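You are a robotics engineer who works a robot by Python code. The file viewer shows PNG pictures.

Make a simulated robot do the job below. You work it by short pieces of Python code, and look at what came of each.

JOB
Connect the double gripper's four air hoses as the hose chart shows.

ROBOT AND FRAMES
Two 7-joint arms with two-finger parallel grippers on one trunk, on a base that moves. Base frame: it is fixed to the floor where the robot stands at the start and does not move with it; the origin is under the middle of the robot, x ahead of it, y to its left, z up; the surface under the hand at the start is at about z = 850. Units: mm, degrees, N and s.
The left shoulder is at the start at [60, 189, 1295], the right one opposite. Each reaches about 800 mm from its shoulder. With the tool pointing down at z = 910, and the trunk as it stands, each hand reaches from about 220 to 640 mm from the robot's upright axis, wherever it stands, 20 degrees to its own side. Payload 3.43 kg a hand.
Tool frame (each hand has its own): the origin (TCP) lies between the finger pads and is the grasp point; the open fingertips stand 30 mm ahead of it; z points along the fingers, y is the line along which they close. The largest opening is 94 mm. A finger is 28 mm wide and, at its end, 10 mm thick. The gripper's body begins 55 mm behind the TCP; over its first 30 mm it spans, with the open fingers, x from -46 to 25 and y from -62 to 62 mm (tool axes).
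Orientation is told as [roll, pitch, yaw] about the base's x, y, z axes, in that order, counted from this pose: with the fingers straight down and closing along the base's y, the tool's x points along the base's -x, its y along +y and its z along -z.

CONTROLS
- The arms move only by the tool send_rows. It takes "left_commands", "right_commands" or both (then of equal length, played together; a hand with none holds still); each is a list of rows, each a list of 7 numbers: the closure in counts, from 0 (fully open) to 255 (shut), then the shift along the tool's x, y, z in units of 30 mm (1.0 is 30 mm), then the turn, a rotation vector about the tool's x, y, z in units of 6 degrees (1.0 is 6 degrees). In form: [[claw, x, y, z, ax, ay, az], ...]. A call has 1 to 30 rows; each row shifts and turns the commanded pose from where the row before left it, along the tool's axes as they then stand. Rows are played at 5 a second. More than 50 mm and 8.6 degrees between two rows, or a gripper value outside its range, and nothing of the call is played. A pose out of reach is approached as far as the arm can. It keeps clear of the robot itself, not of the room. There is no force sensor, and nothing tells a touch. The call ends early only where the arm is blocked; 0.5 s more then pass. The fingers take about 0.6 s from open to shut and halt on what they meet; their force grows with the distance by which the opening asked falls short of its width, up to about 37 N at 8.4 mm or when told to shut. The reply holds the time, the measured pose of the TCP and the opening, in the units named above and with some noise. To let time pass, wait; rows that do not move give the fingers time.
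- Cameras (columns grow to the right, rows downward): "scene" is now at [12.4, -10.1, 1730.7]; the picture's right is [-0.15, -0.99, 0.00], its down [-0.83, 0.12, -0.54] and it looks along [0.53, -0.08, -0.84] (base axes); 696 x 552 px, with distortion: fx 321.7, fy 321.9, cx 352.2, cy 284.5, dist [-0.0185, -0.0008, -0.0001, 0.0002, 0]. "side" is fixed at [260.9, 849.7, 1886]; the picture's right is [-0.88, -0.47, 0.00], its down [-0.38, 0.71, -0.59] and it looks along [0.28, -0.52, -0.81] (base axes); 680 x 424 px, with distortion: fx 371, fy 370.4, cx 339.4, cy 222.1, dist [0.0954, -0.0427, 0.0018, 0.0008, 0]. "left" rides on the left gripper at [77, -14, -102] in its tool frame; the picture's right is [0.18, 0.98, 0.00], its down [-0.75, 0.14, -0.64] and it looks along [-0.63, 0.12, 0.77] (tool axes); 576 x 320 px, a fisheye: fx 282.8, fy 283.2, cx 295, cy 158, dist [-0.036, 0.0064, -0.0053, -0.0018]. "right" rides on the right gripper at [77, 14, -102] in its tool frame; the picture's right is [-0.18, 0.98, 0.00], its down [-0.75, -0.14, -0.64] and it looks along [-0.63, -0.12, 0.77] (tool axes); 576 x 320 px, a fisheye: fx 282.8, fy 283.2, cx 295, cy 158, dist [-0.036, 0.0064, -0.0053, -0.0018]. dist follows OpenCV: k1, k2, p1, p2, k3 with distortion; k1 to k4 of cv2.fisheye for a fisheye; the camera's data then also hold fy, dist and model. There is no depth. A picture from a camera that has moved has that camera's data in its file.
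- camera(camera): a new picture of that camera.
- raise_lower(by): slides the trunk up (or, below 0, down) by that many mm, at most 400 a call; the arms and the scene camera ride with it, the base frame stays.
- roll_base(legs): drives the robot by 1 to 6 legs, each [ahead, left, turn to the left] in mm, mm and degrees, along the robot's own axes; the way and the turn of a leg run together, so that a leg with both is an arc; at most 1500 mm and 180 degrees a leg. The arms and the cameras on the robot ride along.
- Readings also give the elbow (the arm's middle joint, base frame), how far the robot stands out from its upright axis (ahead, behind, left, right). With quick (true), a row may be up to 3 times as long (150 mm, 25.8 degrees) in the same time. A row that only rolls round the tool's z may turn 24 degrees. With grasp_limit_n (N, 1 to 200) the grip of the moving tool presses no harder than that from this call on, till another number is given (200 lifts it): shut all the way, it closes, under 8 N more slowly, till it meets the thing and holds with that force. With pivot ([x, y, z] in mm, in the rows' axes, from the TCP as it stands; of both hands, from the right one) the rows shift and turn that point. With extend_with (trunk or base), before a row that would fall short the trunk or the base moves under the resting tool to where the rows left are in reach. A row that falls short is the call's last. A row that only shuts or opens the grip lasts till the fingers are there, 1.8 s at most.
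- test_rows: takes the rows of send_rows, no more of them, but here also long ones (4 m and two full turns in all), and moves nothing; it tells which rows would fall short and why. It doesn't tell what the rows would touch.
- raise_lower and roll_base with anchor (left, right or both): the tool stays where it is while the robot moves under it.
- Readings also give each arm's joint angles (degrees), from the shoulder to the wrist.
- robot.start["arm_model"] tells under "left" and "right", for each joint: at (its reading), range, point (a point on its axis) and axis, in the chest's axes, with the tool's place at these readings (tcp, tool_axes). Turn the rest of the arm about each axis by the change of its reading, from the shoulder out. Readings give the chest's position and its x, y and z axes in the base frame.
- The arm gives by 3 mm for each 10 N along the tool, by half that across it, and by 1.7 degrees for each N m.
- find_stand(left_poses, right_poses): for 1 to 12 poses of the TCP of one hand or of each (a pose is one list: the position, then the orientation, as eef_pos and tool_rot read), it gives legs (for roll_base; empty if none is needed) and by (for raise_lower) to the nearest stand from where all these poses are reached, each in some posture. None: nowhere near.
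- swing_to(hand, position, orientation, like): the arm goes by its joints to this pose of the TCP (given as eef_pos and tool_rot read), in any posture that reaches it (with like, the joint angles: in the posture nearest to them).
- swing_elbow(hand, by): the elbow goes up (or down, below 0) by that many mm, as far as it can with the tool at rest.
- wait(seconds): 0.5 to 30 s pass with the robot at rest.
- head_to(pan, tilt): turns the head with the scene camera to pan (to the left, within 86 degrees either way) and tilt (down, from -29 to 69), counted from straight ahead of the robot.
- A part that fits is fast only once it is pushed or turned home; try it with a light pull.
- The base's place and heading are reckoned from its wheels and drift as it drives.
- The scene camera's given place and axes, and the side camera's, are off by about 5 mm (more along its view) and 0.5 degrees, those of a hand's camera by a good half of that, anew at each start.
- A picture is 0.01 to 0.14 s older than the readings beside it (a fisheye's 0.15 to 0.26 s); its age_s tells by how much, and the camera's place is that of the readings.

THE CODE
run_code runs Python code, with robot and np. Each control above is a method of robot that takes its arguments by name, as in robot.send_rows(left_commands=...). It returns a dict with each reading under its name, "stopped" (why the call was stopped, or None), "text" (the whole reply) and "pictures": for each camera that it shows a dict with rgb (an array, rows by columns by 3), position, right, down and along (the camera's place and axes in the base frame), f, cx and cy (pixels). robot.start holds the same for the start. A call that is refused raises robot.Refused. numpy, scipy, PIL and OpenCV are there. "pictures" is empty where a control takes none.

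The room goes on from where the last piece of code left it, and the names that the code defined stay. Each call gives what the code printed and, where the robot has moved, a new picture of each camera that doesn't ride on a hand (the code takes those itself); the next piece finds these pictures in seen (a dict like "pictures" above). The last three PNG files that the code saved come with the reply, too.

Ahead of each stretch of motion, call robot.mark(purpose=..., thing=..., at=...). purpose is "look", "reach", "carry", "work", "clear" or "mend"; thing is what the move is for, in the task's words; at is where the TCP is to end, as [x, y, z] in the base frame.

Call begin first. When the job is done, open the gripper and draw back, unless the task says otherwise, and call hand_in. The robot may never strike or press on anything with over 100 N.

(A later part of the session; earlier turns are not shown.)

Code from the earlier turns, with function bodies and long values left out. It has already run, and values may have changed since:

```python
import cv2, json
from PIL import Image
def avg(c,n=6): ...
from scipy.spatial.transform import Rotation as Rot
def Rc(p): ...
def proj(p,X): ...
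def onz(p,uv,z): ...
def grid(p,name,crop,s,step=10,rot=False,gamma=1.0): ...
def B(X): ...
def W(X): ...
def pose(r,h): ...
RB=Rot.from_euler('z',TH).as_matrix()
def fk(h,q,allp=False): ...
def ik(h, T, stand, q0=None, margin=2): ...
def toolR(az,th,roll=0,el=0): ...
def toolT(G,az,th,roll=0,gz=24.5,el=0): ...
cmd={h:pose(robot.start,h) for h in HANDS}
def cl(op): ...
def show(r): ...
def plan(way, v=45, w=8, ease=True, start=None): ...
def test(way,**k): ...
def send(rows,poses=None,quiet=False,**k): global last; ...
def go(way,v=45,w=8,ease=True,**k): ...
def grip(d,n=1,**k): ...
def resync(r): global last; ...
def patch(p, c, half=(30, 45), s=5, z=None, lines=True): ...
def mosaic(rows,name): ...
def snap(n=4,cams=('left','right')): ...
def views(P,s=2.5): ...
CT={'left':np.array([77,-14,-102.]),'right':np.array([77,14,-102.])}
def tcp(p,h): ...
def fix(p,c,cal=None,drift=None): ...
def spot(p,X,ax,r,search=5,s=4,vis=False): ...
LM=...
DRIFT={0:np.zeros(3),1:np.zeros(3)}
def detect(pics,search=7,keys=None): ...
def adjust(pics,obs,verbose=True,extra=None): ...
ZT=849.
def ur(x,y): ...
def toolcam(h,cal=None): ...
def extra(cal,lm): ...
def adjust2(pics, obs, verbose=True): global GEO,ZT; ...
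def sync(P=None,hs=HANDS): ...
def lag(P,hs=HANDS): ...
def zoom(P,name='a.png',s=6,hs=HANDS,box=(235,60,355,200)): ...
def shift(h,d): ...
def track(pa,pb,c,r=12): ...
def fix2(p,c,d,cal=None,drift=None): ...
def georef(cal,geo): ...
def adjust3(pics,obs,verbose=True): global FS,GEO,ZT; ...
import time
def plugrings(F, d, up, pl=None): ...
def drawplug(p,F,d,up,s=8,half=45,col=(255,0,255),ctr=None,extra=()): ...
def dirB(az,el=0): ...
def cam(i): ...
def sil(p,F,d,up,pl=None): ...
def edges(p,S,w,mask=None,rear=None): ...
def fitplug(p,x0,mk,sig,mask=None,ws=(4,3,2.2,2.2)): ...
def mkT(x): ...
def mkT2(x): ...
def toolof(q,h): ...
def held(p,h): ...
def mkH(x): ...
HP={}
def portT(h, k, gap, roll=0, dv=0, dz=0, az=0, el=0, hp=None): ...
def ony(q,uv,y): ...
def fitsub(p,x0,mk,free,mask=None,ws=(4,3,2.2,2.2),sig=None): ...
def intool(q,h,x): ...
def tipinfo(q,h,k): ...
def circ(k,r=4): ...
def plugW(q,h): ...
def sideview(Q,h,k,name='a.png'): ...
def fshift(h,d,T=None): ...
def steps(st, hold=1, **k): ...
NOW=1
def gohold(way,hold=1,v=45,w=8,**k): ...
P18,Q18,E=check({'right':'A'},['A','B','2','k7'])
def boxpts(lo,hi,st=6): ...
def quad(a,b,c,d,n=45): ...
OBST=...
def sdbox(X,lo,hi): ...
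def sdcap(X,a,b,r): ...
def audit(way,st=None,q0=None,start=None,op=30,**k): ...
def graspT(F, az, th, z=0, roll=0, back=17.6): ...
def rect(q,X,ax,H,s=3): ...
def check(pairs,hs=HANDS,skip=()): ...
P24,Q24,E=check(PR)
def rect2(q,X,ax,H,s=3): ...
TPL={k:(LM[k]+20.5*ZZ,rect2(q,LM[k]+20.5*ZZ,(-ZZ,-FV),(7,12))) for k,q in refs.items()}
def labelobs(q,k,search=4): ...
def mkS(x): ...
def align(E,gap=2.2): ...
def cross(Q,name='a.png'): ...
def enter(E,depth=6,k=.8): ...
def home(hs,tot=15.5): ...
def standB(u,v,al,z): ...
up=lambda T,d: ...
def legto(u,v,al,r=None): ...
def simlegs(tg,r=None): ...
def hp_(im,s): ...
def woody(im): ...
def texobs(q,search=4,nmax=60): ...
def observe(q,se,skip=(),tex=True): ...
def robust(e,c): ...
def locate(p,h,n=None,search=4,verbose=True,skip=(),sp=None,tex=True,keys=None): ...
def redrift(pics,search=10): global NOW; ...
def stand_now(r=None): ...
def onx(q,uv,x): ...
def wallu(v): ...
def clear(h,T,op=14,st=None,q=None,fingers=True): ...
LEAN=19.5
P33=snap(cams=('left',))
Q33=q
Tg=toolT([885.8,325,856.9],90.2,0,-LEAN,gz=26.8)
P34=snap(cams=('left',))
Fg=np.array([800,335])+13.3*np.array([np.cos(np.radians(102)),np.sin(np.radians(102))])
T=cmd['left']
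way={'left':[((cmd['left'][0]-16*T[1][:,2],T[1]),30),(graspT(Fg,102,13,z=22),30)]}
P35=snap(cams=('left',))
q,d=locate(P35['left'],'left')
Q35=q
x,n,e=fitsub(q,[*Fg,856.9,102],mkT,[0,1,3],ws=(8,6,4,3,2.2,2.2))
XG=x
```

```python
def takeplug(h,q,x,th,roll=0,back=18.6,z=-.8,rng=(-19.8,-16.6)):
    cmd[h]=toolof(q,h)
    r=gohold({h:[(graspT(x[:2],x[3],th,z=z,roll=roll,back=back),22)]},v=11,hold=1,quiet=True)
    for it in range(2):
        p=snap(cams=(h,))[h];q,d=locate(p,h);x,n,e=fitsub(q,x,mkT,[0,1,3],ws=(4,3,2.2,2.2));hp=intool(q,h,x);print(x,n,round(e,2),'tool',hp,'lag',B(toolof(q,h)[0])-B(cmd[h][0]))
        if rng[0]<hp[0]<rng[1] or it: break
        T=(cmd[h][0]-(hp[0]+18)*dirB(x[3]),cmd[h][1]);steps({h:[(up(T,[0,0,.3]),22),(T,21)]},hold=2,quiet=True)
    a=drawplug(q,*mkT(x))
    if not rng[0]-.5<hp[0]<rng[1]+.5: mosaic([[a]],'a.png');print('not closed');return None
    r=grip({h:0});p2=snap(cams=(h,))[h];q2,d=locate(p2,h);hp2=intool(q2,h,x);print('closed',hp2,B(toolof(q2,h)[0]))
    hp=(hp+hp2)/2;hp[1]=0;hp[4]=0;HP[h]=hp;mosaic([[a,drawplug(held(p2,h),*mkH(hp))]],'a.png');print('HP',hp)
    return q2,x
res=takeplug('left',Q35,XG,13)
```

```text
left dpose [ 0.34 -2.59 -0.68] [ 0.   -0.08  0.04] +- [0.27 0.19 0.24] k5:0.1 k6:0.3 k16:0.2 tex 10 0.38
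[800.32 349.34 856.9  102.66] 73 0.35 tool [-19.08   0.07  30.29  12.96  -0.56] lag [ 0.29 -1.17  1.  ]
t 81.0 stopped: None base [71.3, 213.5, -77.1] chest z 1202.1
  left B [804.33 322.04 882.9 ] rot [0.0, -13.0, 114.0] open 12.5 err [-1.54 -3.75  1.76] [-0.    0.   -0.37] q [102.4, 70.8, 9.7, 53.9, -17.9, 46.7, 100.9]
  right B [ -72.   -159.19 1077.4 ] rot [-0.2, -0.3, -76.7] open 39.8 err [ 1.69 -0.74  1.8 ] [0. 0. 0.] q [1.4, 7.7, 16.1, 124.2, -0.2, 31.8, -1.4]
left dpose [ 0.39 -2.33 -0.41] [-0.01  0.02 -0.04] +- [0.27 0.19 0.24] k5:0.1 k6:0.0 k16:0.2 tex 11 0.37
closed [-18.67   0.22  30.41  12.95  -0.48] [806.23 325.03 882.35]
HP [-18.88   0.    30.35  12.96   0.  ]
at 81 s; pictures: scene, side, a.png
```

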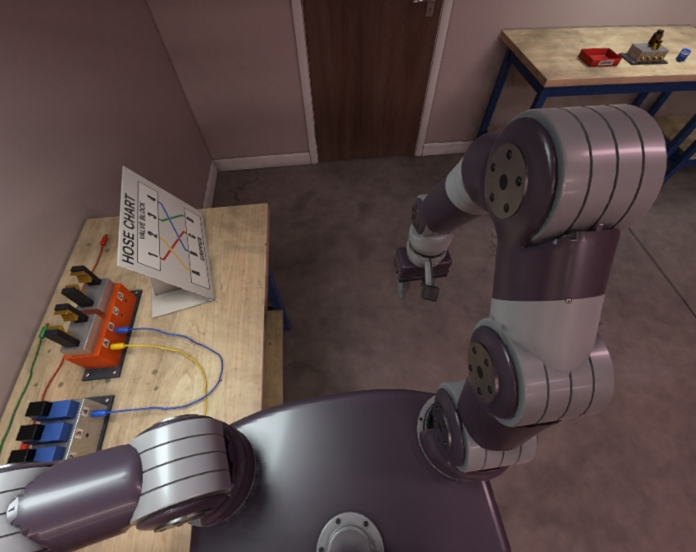

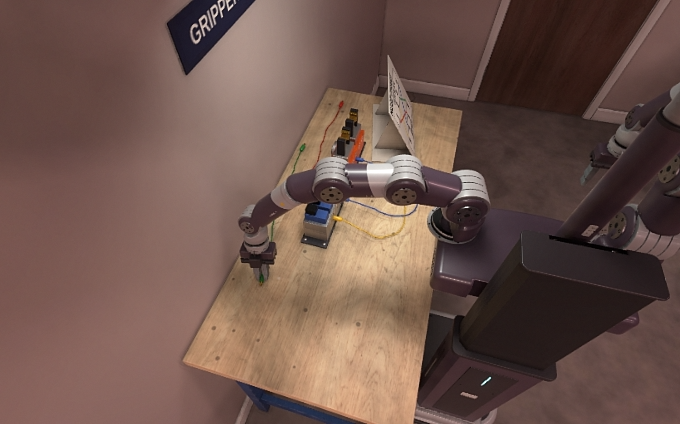

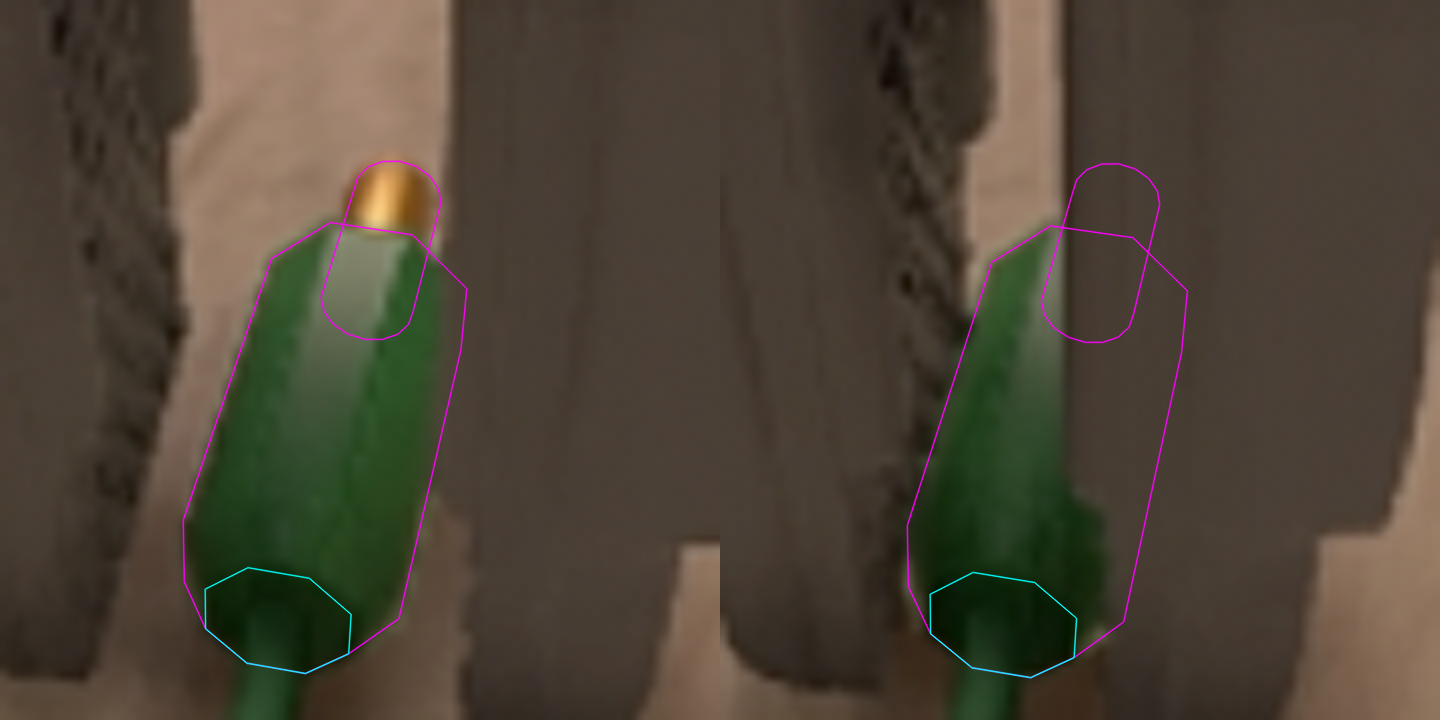

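```python
HP['left']=np.array([-18.6,0,29.8,13,0]);cmd['left']=(toolof(res[0],'left')[0]-[0,0,.8],toolof(res[0],'left')[1])
lift={'left':[(toolT([805,338,900],101,14),None),(toolT([808,355,1060],88,23),None),(toolT([805,380,1280],62,43),None),(toolT([790,410,1490],35,64),None)]}
e,qs=audit(lift,op=14);test(lift)
stG=standB(-25,150,88,1202);e['left']=up(e['left'],[-137,-48,0])
down={'left':[(toolT([560,400,1490],36,64),None),(toolT([500,300,1400],26,50),None),(toolT([490,110,1230],5,28,-8),None),(toolT([545,-90,1060],-8,16,-22),None),(portT('left','D',32,roll=-36,dv=70,dz=62),None),(portT('left','D',22,roll=-36,dv=20,dz=20),None),(portT('left','D',18,roll=-36),None)]}
rows,poses=plan(down,start=e);q=qs['left']
for i,T in enumerate(poses['left']):
    q,er=ik('left',T,stG,q);print(i,B(T[0]).round(),q.round(),round(er,1),{k:v for k,v in clear('left',T,14,stG,q).items() if v[0]<50})
```

```text
left 15 rows {'chart': (444, 'upper', 0), 'valve': (112, 'cam', 0), 'orange': (344, 'cam', 0), 'wall': (32, 'j6', 0)} ik err 6.3 j6 [37. 53.] q end [112.  20. -20.  80. -16.  37.  17.]
15 rows; every row is in reach
0 [ 615.  362. 1501.] [116.  18. -20.  83. -11.  36.  13.] 0.0 {}
1 [ 582.  377. 1501.] [121.  14. -20.  89.  -4.  34.   5.] 0.0 {}
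2 [ 549.  386. 1501.] [125.  10. -20.  93.   2.  33.  -3.] 0.0 {}
3 [ 530.  383. 1496.] [127.   8. -20.  95.   6.  37.  -7.] 5.5 {}
4 [ 510.  359. 1474.] [127.   1. -17. 100.   9.  38. -11.] 6.3 {}
5 [ 493.  324. 1443.] [127.  -5. -16. 109.  12.  39. -16.] 0.0 {}
6 [ 483.  291. 1415.] [123.  -9. -15. 115.  11.  40. -15.] 0.0 {}
7 [ 479.  263. 1390.] [120. -11. -14. 119.  11.  41. -15.] 0.0 {}
8 [ 476.  234. 1364.] [116. -13. -13. 123.  11.  41. -14.] 0.0 {}
9 [ 475.  205. 1337.] [112. -13. -11. 126.  11.  41. -13.] 0.0 {}
10 [ 475.  176. 1311.] [107. -13. -10. 129.  11.  40. -12.] 0.0 {}
11 [ 476.  148. 1284.] [102. -13.  -8. 131.  12.  38. -11.] 0.0 {}
12 [ 478.  119. 1258.] [ 97. -11.  -7. 133.  14.  37. -11.] 0.0 {}
13 [ 481.   91. 1232.] [ 93.  -9.  -5. 134.  16.  34. -10.] 0.0 {}
14 [ 486.   63. 1207.] [ 88.  -6.  -2. 135.  20.  30. -11.] 0.0 {}
15 [ 495.   35. 1181.] [ 84.  -2.   0. 134.  25.  26. -14.] 0.0 {}
16 [ 505.    7. 1156.] [ 80.   3.   3. 131.  32.  23. -19.] 0.0 {}
17 [ 516.  -21. 1131.] [ 77.   8.   6. 127.  41.  22. -26.] 0.0 {}
18 [ 527.  -50. 1107.] [ 74.  13.   9. 122.  48.  22. -32.] 0.0 {}
19 [ 539.  -78. 1083.] [ 72.  19.  12. 116.  54.  23. -37.] 0.0 {}
20 [ 551. -107. 1061.] [ 69.  23.  15. 110.  64.  22. -43.] 0.0 {}
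21 [ 566. -137. 1040.] [ 67.  28.  18. 103.  72.  22. -46.] 0.0 {}
22 [ 581. -166. 1019.] [ 65.  33.  20.  96.  79.  23. -48.] 0.0 {}
23 [ 594. -195.  997.] [ 63.  39.  21.  90.  85.  23. -50.] 0.0 {}
24 [ 603. -225.  974.] [ 60.  45.  21.  83.  89.  23. -50.] 0.0 {'chart': (46, 'housing'), 'orange': (34, 'f+')}
25 [ 609. -254.  950.] [ 57.  52.  18.  77.  89.  22. -47.] 0.0 {'chart': (34, 'housing'), 'orange': (27, 'f-')}
26 [ 614. -276.  929.] [ 55.  58.  16.  72.  87.  21. -43.] 0.0 {'chart': (28, 'housing'), 'orange': (23, 'f-')}
27 [ 615. -284.  920.] [ 55.  61.  14.  70.  86.  20. -41.] 0.0 {'chart': (20, 'cam'), 'orange': (21, 'f-')}
at 81 s; pictures: scene, side
```

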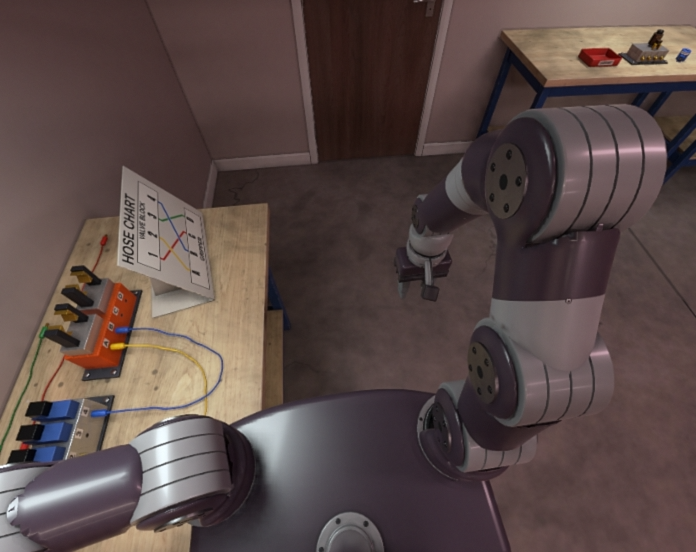

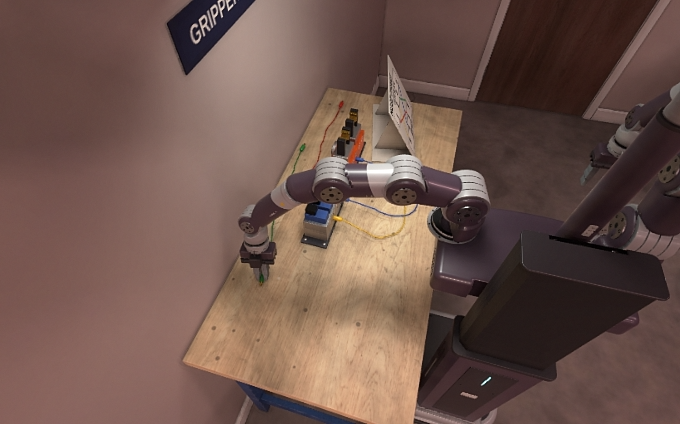

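```python
lift={'left':[(toolT([805,338,900],101,14),None),(toolT([803,355,1060],85,27),None),(toolT([798,380,1280],58,47),None),(toolT([785,410,1480],35,66),None)]}
e,qs=audit(lift,op=14,v=38)
robot.mark(purpose='carry',thing='green hose over to port D',at=list(portT('left','D',0,roll=-36)[0]))
r=go(lift,v=38)
Sd=avg('side',2);grid(Sd,'a.png',(180,20,480,380),4,20)
```

```text
left 17 rows {'chart': (443, 'upper', 0), 'valve': (112, 'cam', 0), 'orange': (343, 'cam', 0), 'wall': (32, 'j6', 0)} ik err 0.0 j6 [31. 53.] q end [113.  10.  -5.  80. -19.  31.  20.]
t 84.9 stopped: None base [71.4, 213.5, -77.1] chest z 1202.1
  left B [ 762.64  393.21 1489.2 ] rot [0.2, -66.3, 45.7] open 12.5 err [-4.03 -3.96 -0.77] [ 0.24 -0.2  -0.12] q [112.6, 7.9, -2.1, 79.3, -19.0, 30.3, 20.7]
  right B [ -72.08 -159.07 1077.5 ] rot [-0.2, -0.3, -76.7] open 39.8 err [ 1.61 -0.62  1.9 ] [0. 0. 0.] q [1.3, 7.6, 16.1, 124.2, -0.3, 31.8, -1.3]
at 85 s; pictures: scene, side, a.png
```

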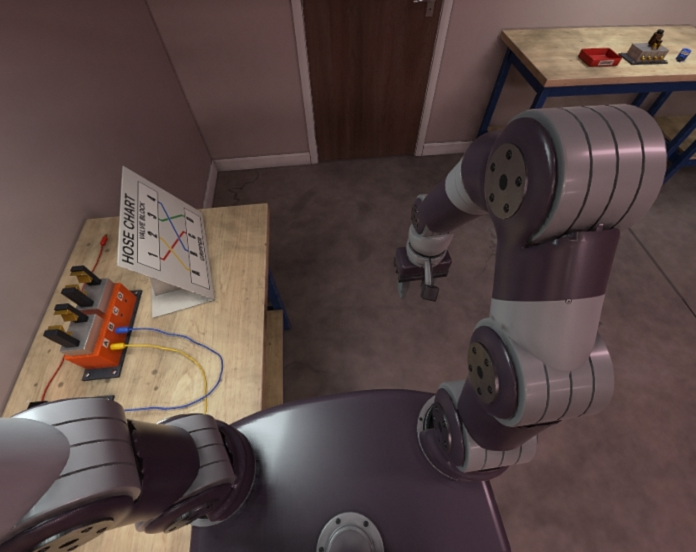

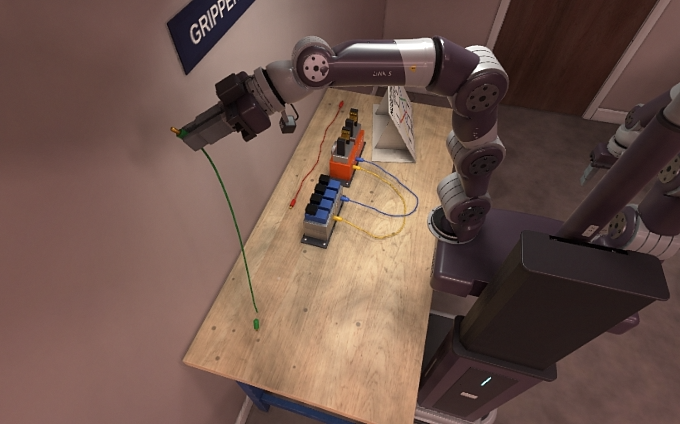

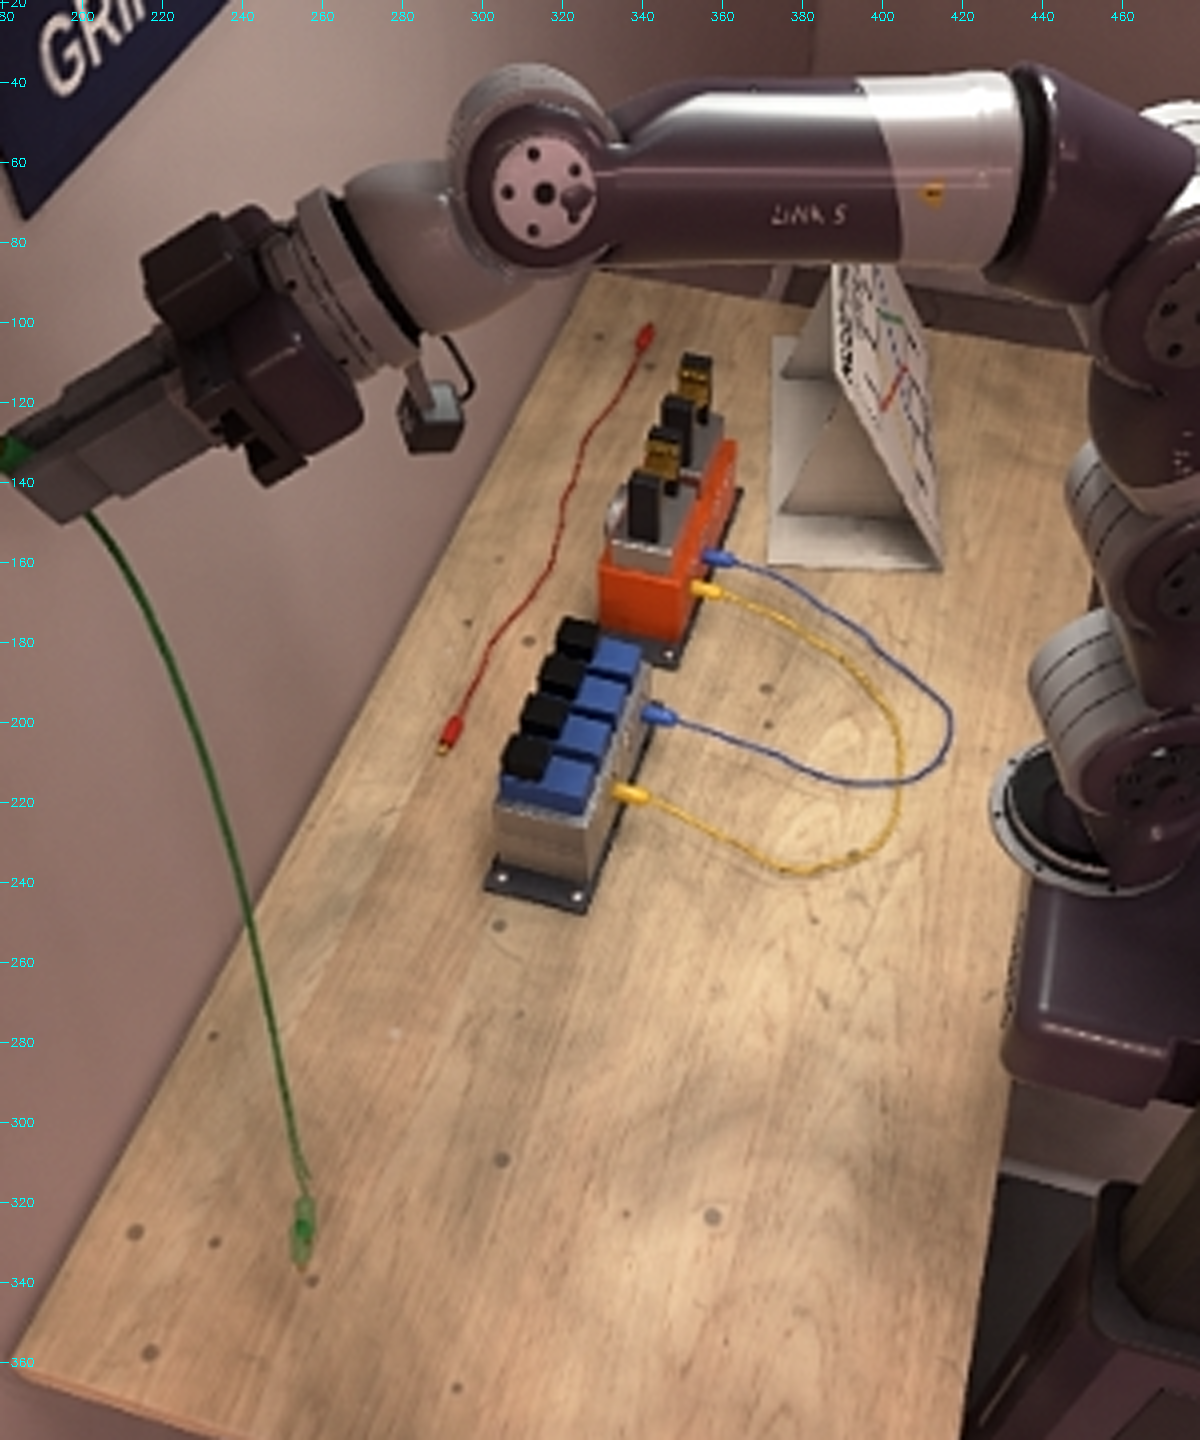

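```python
ims=[]
for i in range(8):
    p=robot.camera(camera='side')['pictures']['side'];ims.append(grid(p,None,(200,220,320,380),3,20));time.sleep(.15)
mosaic([ims[:4],ims[4:]],'a.png')
```

```text
at 89 s; pictures: a.png
```

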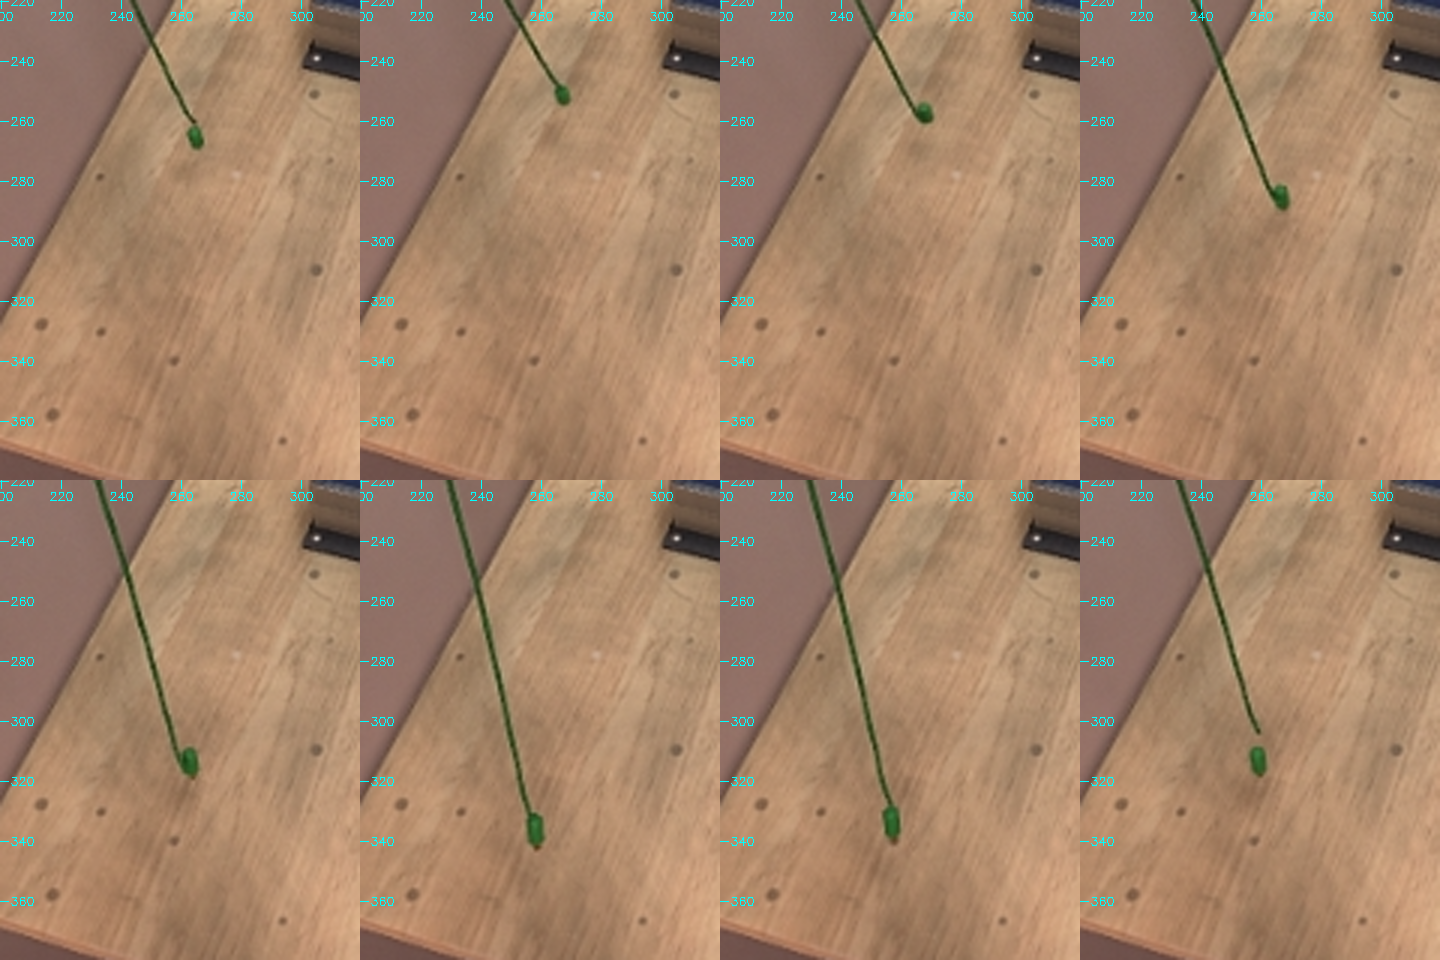

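```python
r=gohold({'left':[(toolT([765,415,1445],35,65),None),(toolT([730,420,1432],35,64),None)]},v=20,hold=2)
ims=[]
for i in range(3):
    p=robot.camera(camera='side')['pictures']['side'];ims.append(grid(p,None,(200,200,340,380),3,20));time.sleep(.2)
mosaic([ims],'a.png')
```

```text
t 94.3 stopped: None base [71.4, 213.5, -77.1] chest z 1202.1
  left B [ 709.48  406.39 1441.4 ] rot [-0.2, -64.1, 46.2] open 12.5 err [-2.48 -0.98 -1.34] [-0.01 -0.13  0.02] q [119.1, -2.4, 2.2, 95.1, -9.1, 21.2, 10.2]
  right B [ -72.08 -159.07 1077.5 ] rot [-0.2, -0.3, -76.7] open 39.8 err [ 1.61 -0.62  1.9 ] [0. 0. 0.] q [1.3, 7.6, 16.1, 124.2, -0.3, 31.8, -1.3]
at 95 s; pictures: scene, side, a.png
```

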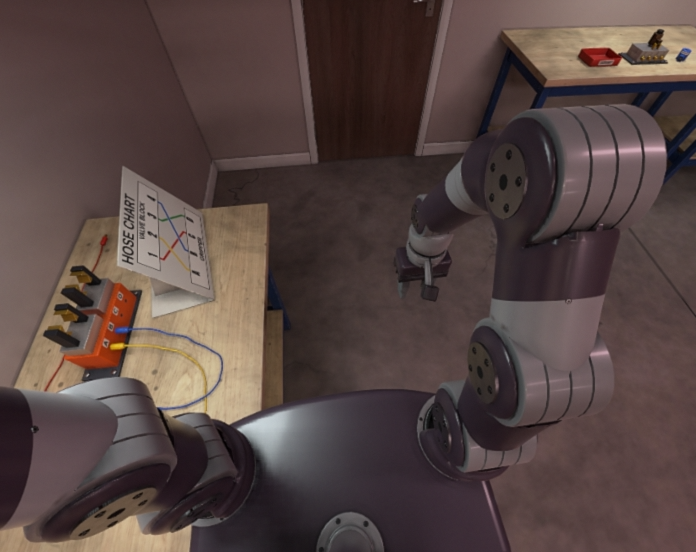

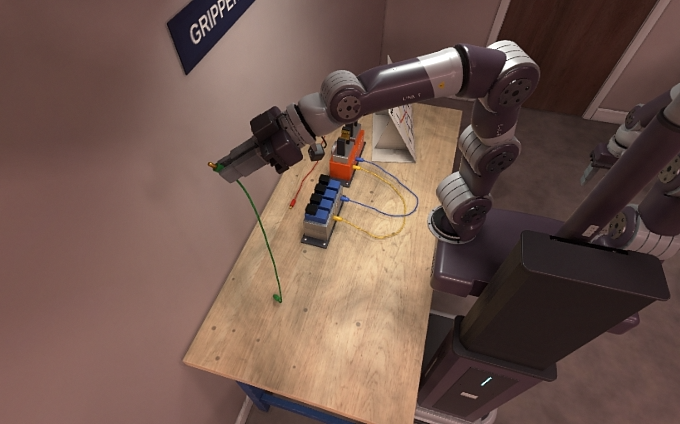

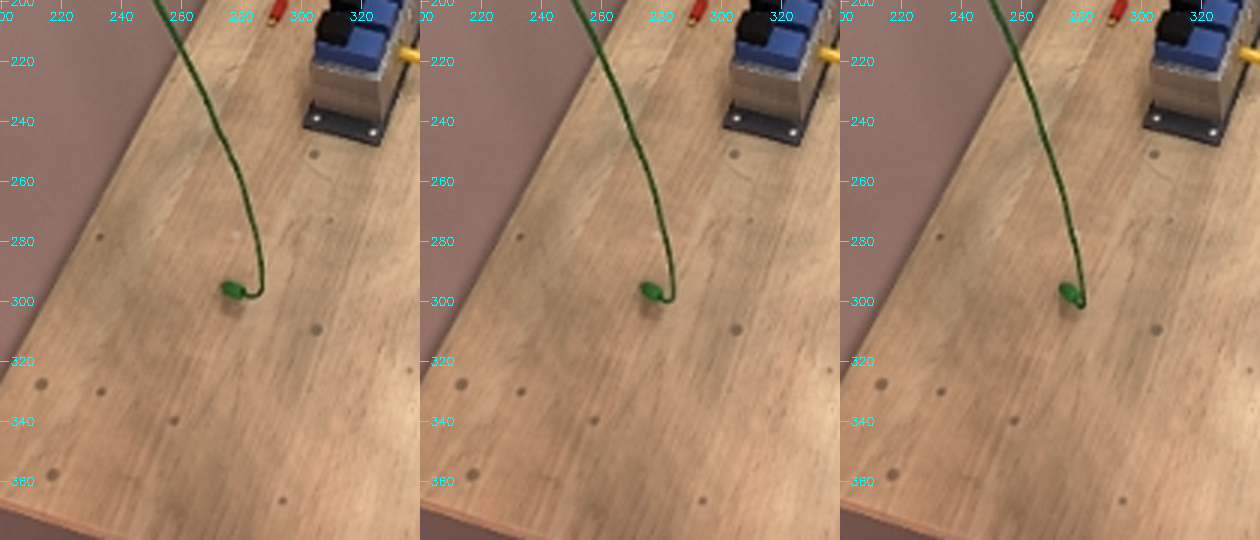

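```python
leg=legto(-25,172,88);print(leg)
r=robot.roll_base(legs=[leg]);last=r;show(r)
P36=snap(2,cams=('left',));Sc=avg('scene',3)
redrift([(Sc,'scene')],6)
def truepose(r,h):
    P,R=pose(r,h);dr=DRIFT[NOW];D=Rot.from_euler('z',dr[2],degrees=True).as_matrix();return D@P+np.r_[dr[:2],0],D@R
def setcmd(r,P,hs=('left',)):
    for h in hs:
        a=truepose(r,h);b=toolof(fix(P[h],h,drift=DRIFT[NOW]),h);cmd[h]=((a[0]+b[0])/2,b[1])
setcmd(r,P36);cmd['right']=truepose(r,'right');print(B(cmd['left'][0]),B([*stand_now()[:2],0]))
down={'left':[(toolT([545,375,1455],36,65),None),(toolT([500,320,1440],32,58),None),(toolT([480,130,1260],8,31,-7),None),(toolT([540,-85,1070],-8,16,-22),None),(portT('left','D',32,roll=-36,dv=70,dz=62),None)]}
audit(down,op=14,v=38);test(down,v=38)
```

```text
[20.9, -138.2, 0.0]
t 97.3 stopped: None base [-58.5, 164.9, -77.1] chest z 1202.2
  left B [ 573.63  380.95 1443.7 ] rot [-0.4, -64.3, 46.2] open 12.5 err [-138.33  -26.42    0.96] [ 0.03 -0.35 -0.16] q [119.0, -2.4, 2.2, 95.1, -9.1, 21.2, 10.3]
  right B [-207.67 -182.12 1075.9 ] rot [-0.1, -0.2, -76.7] open 39.8 err [-133.98  -23.67    0.3 ] [ 0.1 -0.1  0. ] q [1.3, 7.6, 16.1, 124.2, -0.3, 31.8, -1.3]
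drift [0.41 3.28 0.19] [6] [[-0.01  0.01 -0.    0.    0.   -0.  ]]
[ 574.24  385.8  1443.44] [-25.5  176.09   0.  ]
left 24 rows {'valve': (118, 'housing', 21), 'wall': (283, 'bump', 23), 'orange': (40, 'f+', 23), 'chart': (53, 'housing', 23)} ik err 0.0 j6 [21. 42.] q end [ 58.  46.  19.  83.  87.  22. -45.]
24 rows; every row is in reach
at 99 s; pictures: scene, side
```

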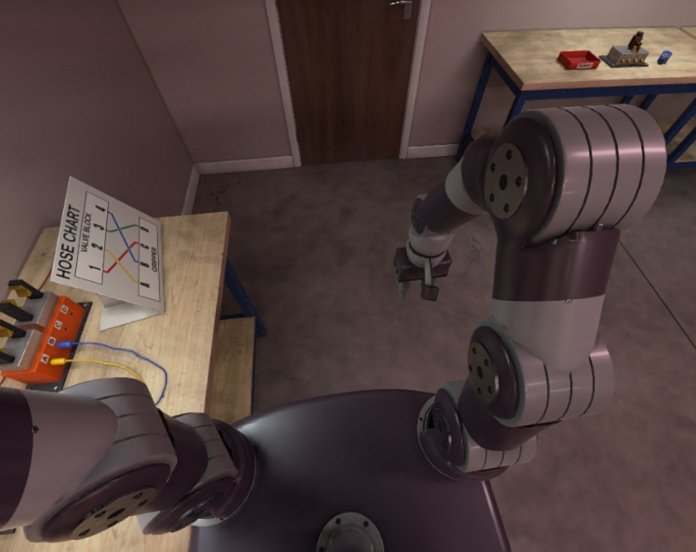

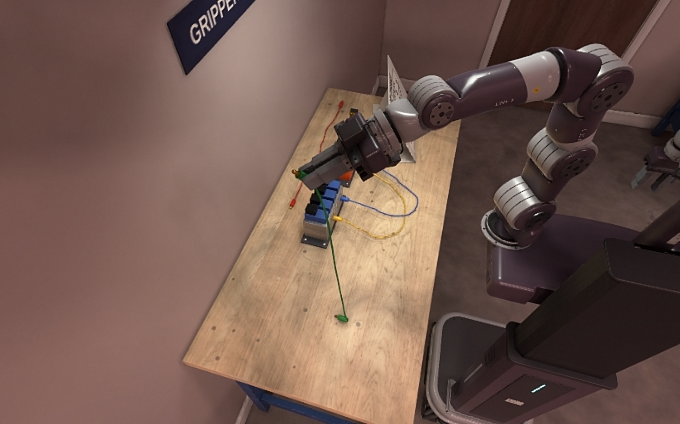

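```python
print(B(onz(cam(4),np.array([341,319.]),865)))
down={'left':[(toolT([545,330,1410],30,57),None),(toolT([500,130,1260],8,33,-7),None),(toolT([540,-85,1070],-8,16,-22),None),(portT('left','D',32,roll=-36,dv=60,dz=52),None)]}
audit(down,op=14,v=38)
r=gohold(down,v=38)
P37=snap(3,cams=('left',));views(P37);Sc=avg('scene',3)
redrift([(P37['left'],'left'),(Sc,'scene')],6)
q,d=locate(P37['left'],'left');Q37=q;tipinfo(q,'left','D');print(B(toolof(q,'left')[0])-B(cmd['left'][0]))
mosaic([[drawplug(q,*plugW(q,'left'))]],'a.png')
```

```text
[529.87 395.15 865.  ]
left 22 rows {'valve': (121, 'housing', 19), 'wall': (283, 'bump', 21), 'orange': (37, 'f+', 21), 'chart': (46, 'housing', 21)} ik err 0.0 j6 [21. 36.] q end [ 57.  43.  30.  73.  83.  22. -40.]
t 104.3 stopped: None base [-58.4, 165.0, -77.1] chest z 1200.8
  left B [ 599.28 -228.65  972.6 ] rot [-36.6, -10.2, 19.2] open 12.5 err [-1.33 -4.06  0.24] [ 0.07  0.3  -0.16] q [56.9, 49.0, 14.4, 84.8, 90.1, 21.9, -47.9]
  right B [-206.7  -183.43 1075.5 ] rot [-0.2, -0.2, -76.7] open 39.8 err [-0.65 -3.78 -0.4 ] [-0.    0.1  -0.19] q [1.4, 8.3, 14.5, 125.1, -0.2, 31.8, -1.4]
drift [-0.   -1.87  0.24] [4, 1] [[-0.19 -0.67 -1.1  -0.02  0.01 -0.  ]
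 [ 0.19  0.63 -0.07  0.07 -0.01  0.08]]
left dpose [-0.32 -0.62 -1.1 ] [-0.02  0.01 -0.  ] +- [0.27 0.28 0.38] k1:0.0 LD:0.2 tex 2 0.44
left D tip-port (in,left,up) [-19.34  55.24  50.81] axis az,el [ 0.04 -0.12]
[ 0.35 -4.75 -1.13]
at 104 s; pictures: scene, side, left.png, a.png
```

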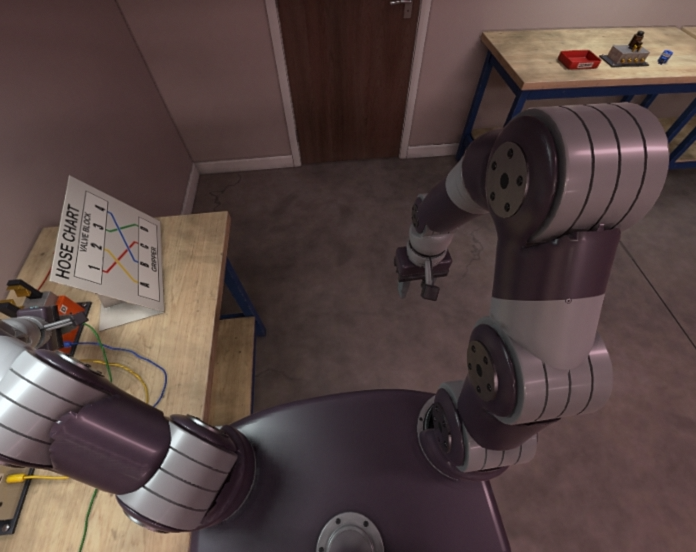

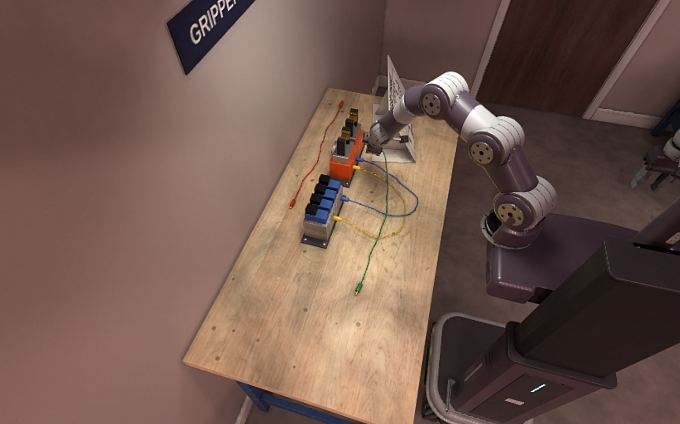

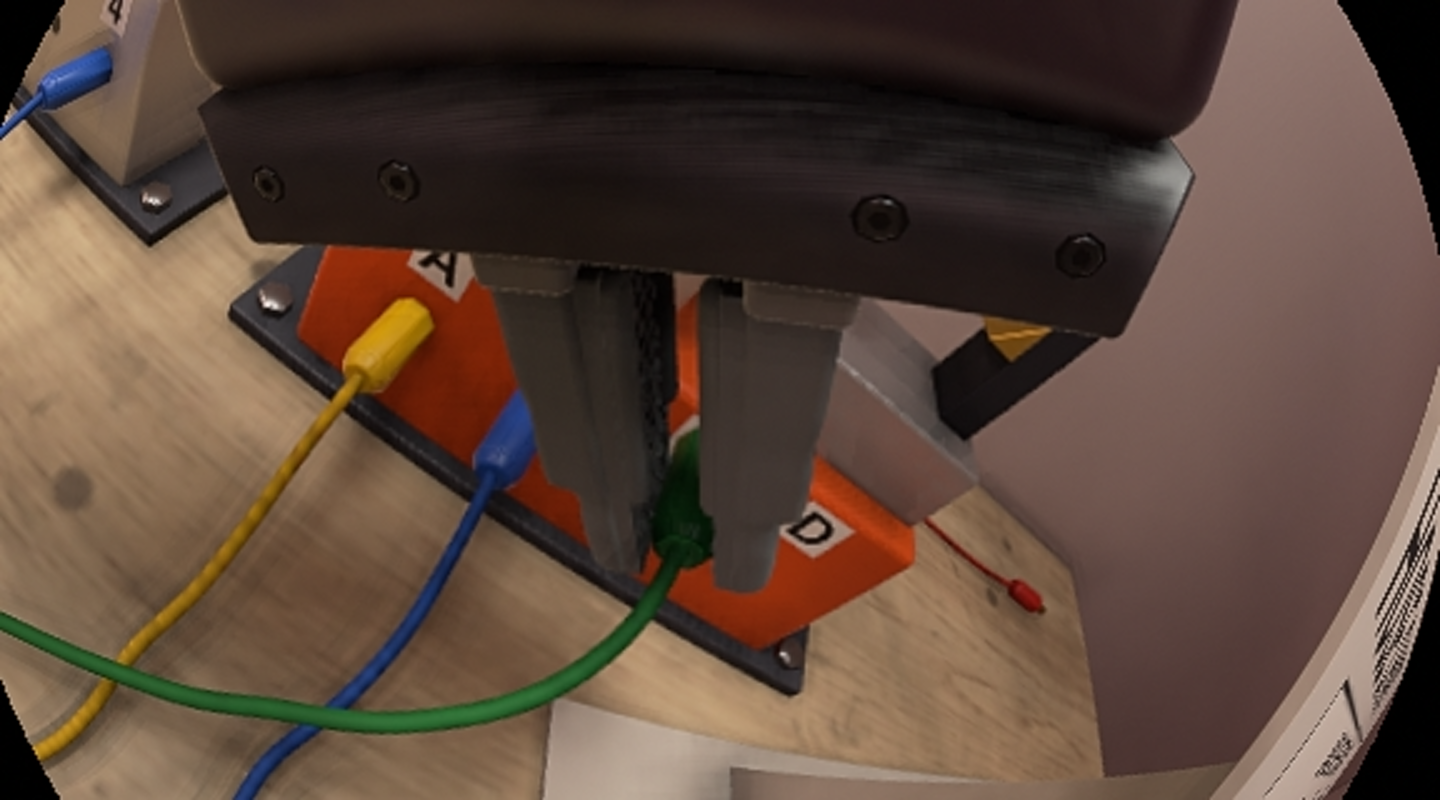

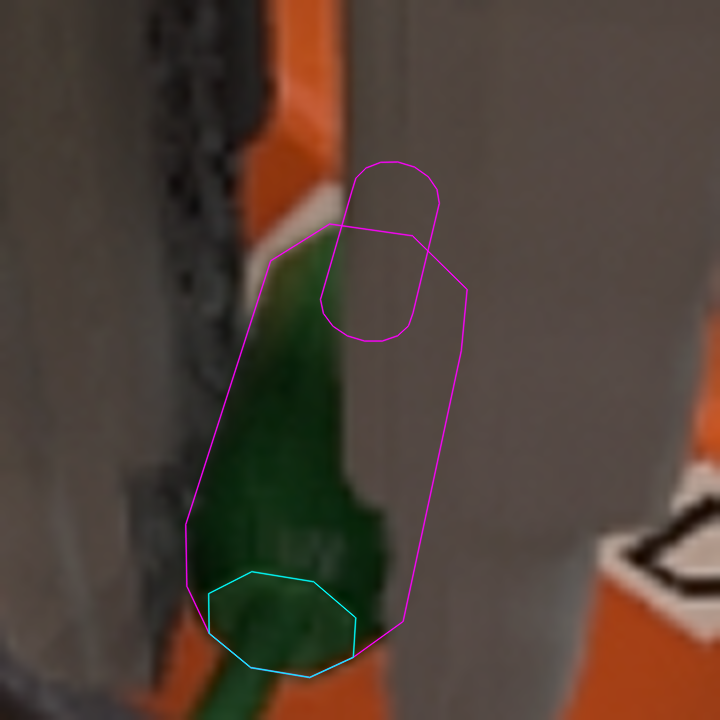

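```python
def camat(T,h,rgb=None):
    tc=toolcam(h);q=dict(tc);q.pop('raw',None);q['position']=T[0]+T[1]@tc['position'];q['right'],q['down'],q['along']=Rc(tc)@T[1].T
    if rgb is not None: q['rgb']=rgb
    return q
qp=camat(portT('left','D',16,roll=-36),'left',P37['left']['rgb'])
a=(qp['rgb']*.6).astype(np.uint8);a=np.ascontiguousarray(cv2.resize(a,None,fx=2.5,fy=2.5)[::-1,::-1])
def px(q,X): u=(proj(q,X)+.5)*2.5;return (np.array([1440,800])-u).astype(np.int32)
for k,X in list(LM.items())+[('L'+k,v[0]) for k,v in TPL.items()]:
    if (X-qp['position'])@qp['along']>0:
        u=px(qp,X)[0];cv2.circle(a,tuple(u),5,(0,255,255),1);cv2.putText(a,k,tuple(u+6),0,.6,(0,255,255),1)
for poly in ([[658,-134,858],[659,-328,858],[659,-328,935],[658,-134,935],[658,-134,858]],[[650,-108,858],[652,-352,858],[745,-352,858]],[[441,-308,852],[604,-265,852],[690,-610,852]],[[568,-275,1080],[441,-308,850]]):
    pts=np.vstack([np.linspace(W(p),W(p2),20) for p,p2 in zip(poly,poly[1:])]);cv2.polylines(a,[px(qp,pts)],False,(255,255,0),1)
Image.fromarray(a).save('a.png')
mosaic([[patch(q_,(700,-400,ZT),half=(160,160),s=1.5) for q_ in (Q37,Q18['right'],Q24['right'])]],'b.png')
```

```text
at 104 s; pictures: a.png, b.png
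```

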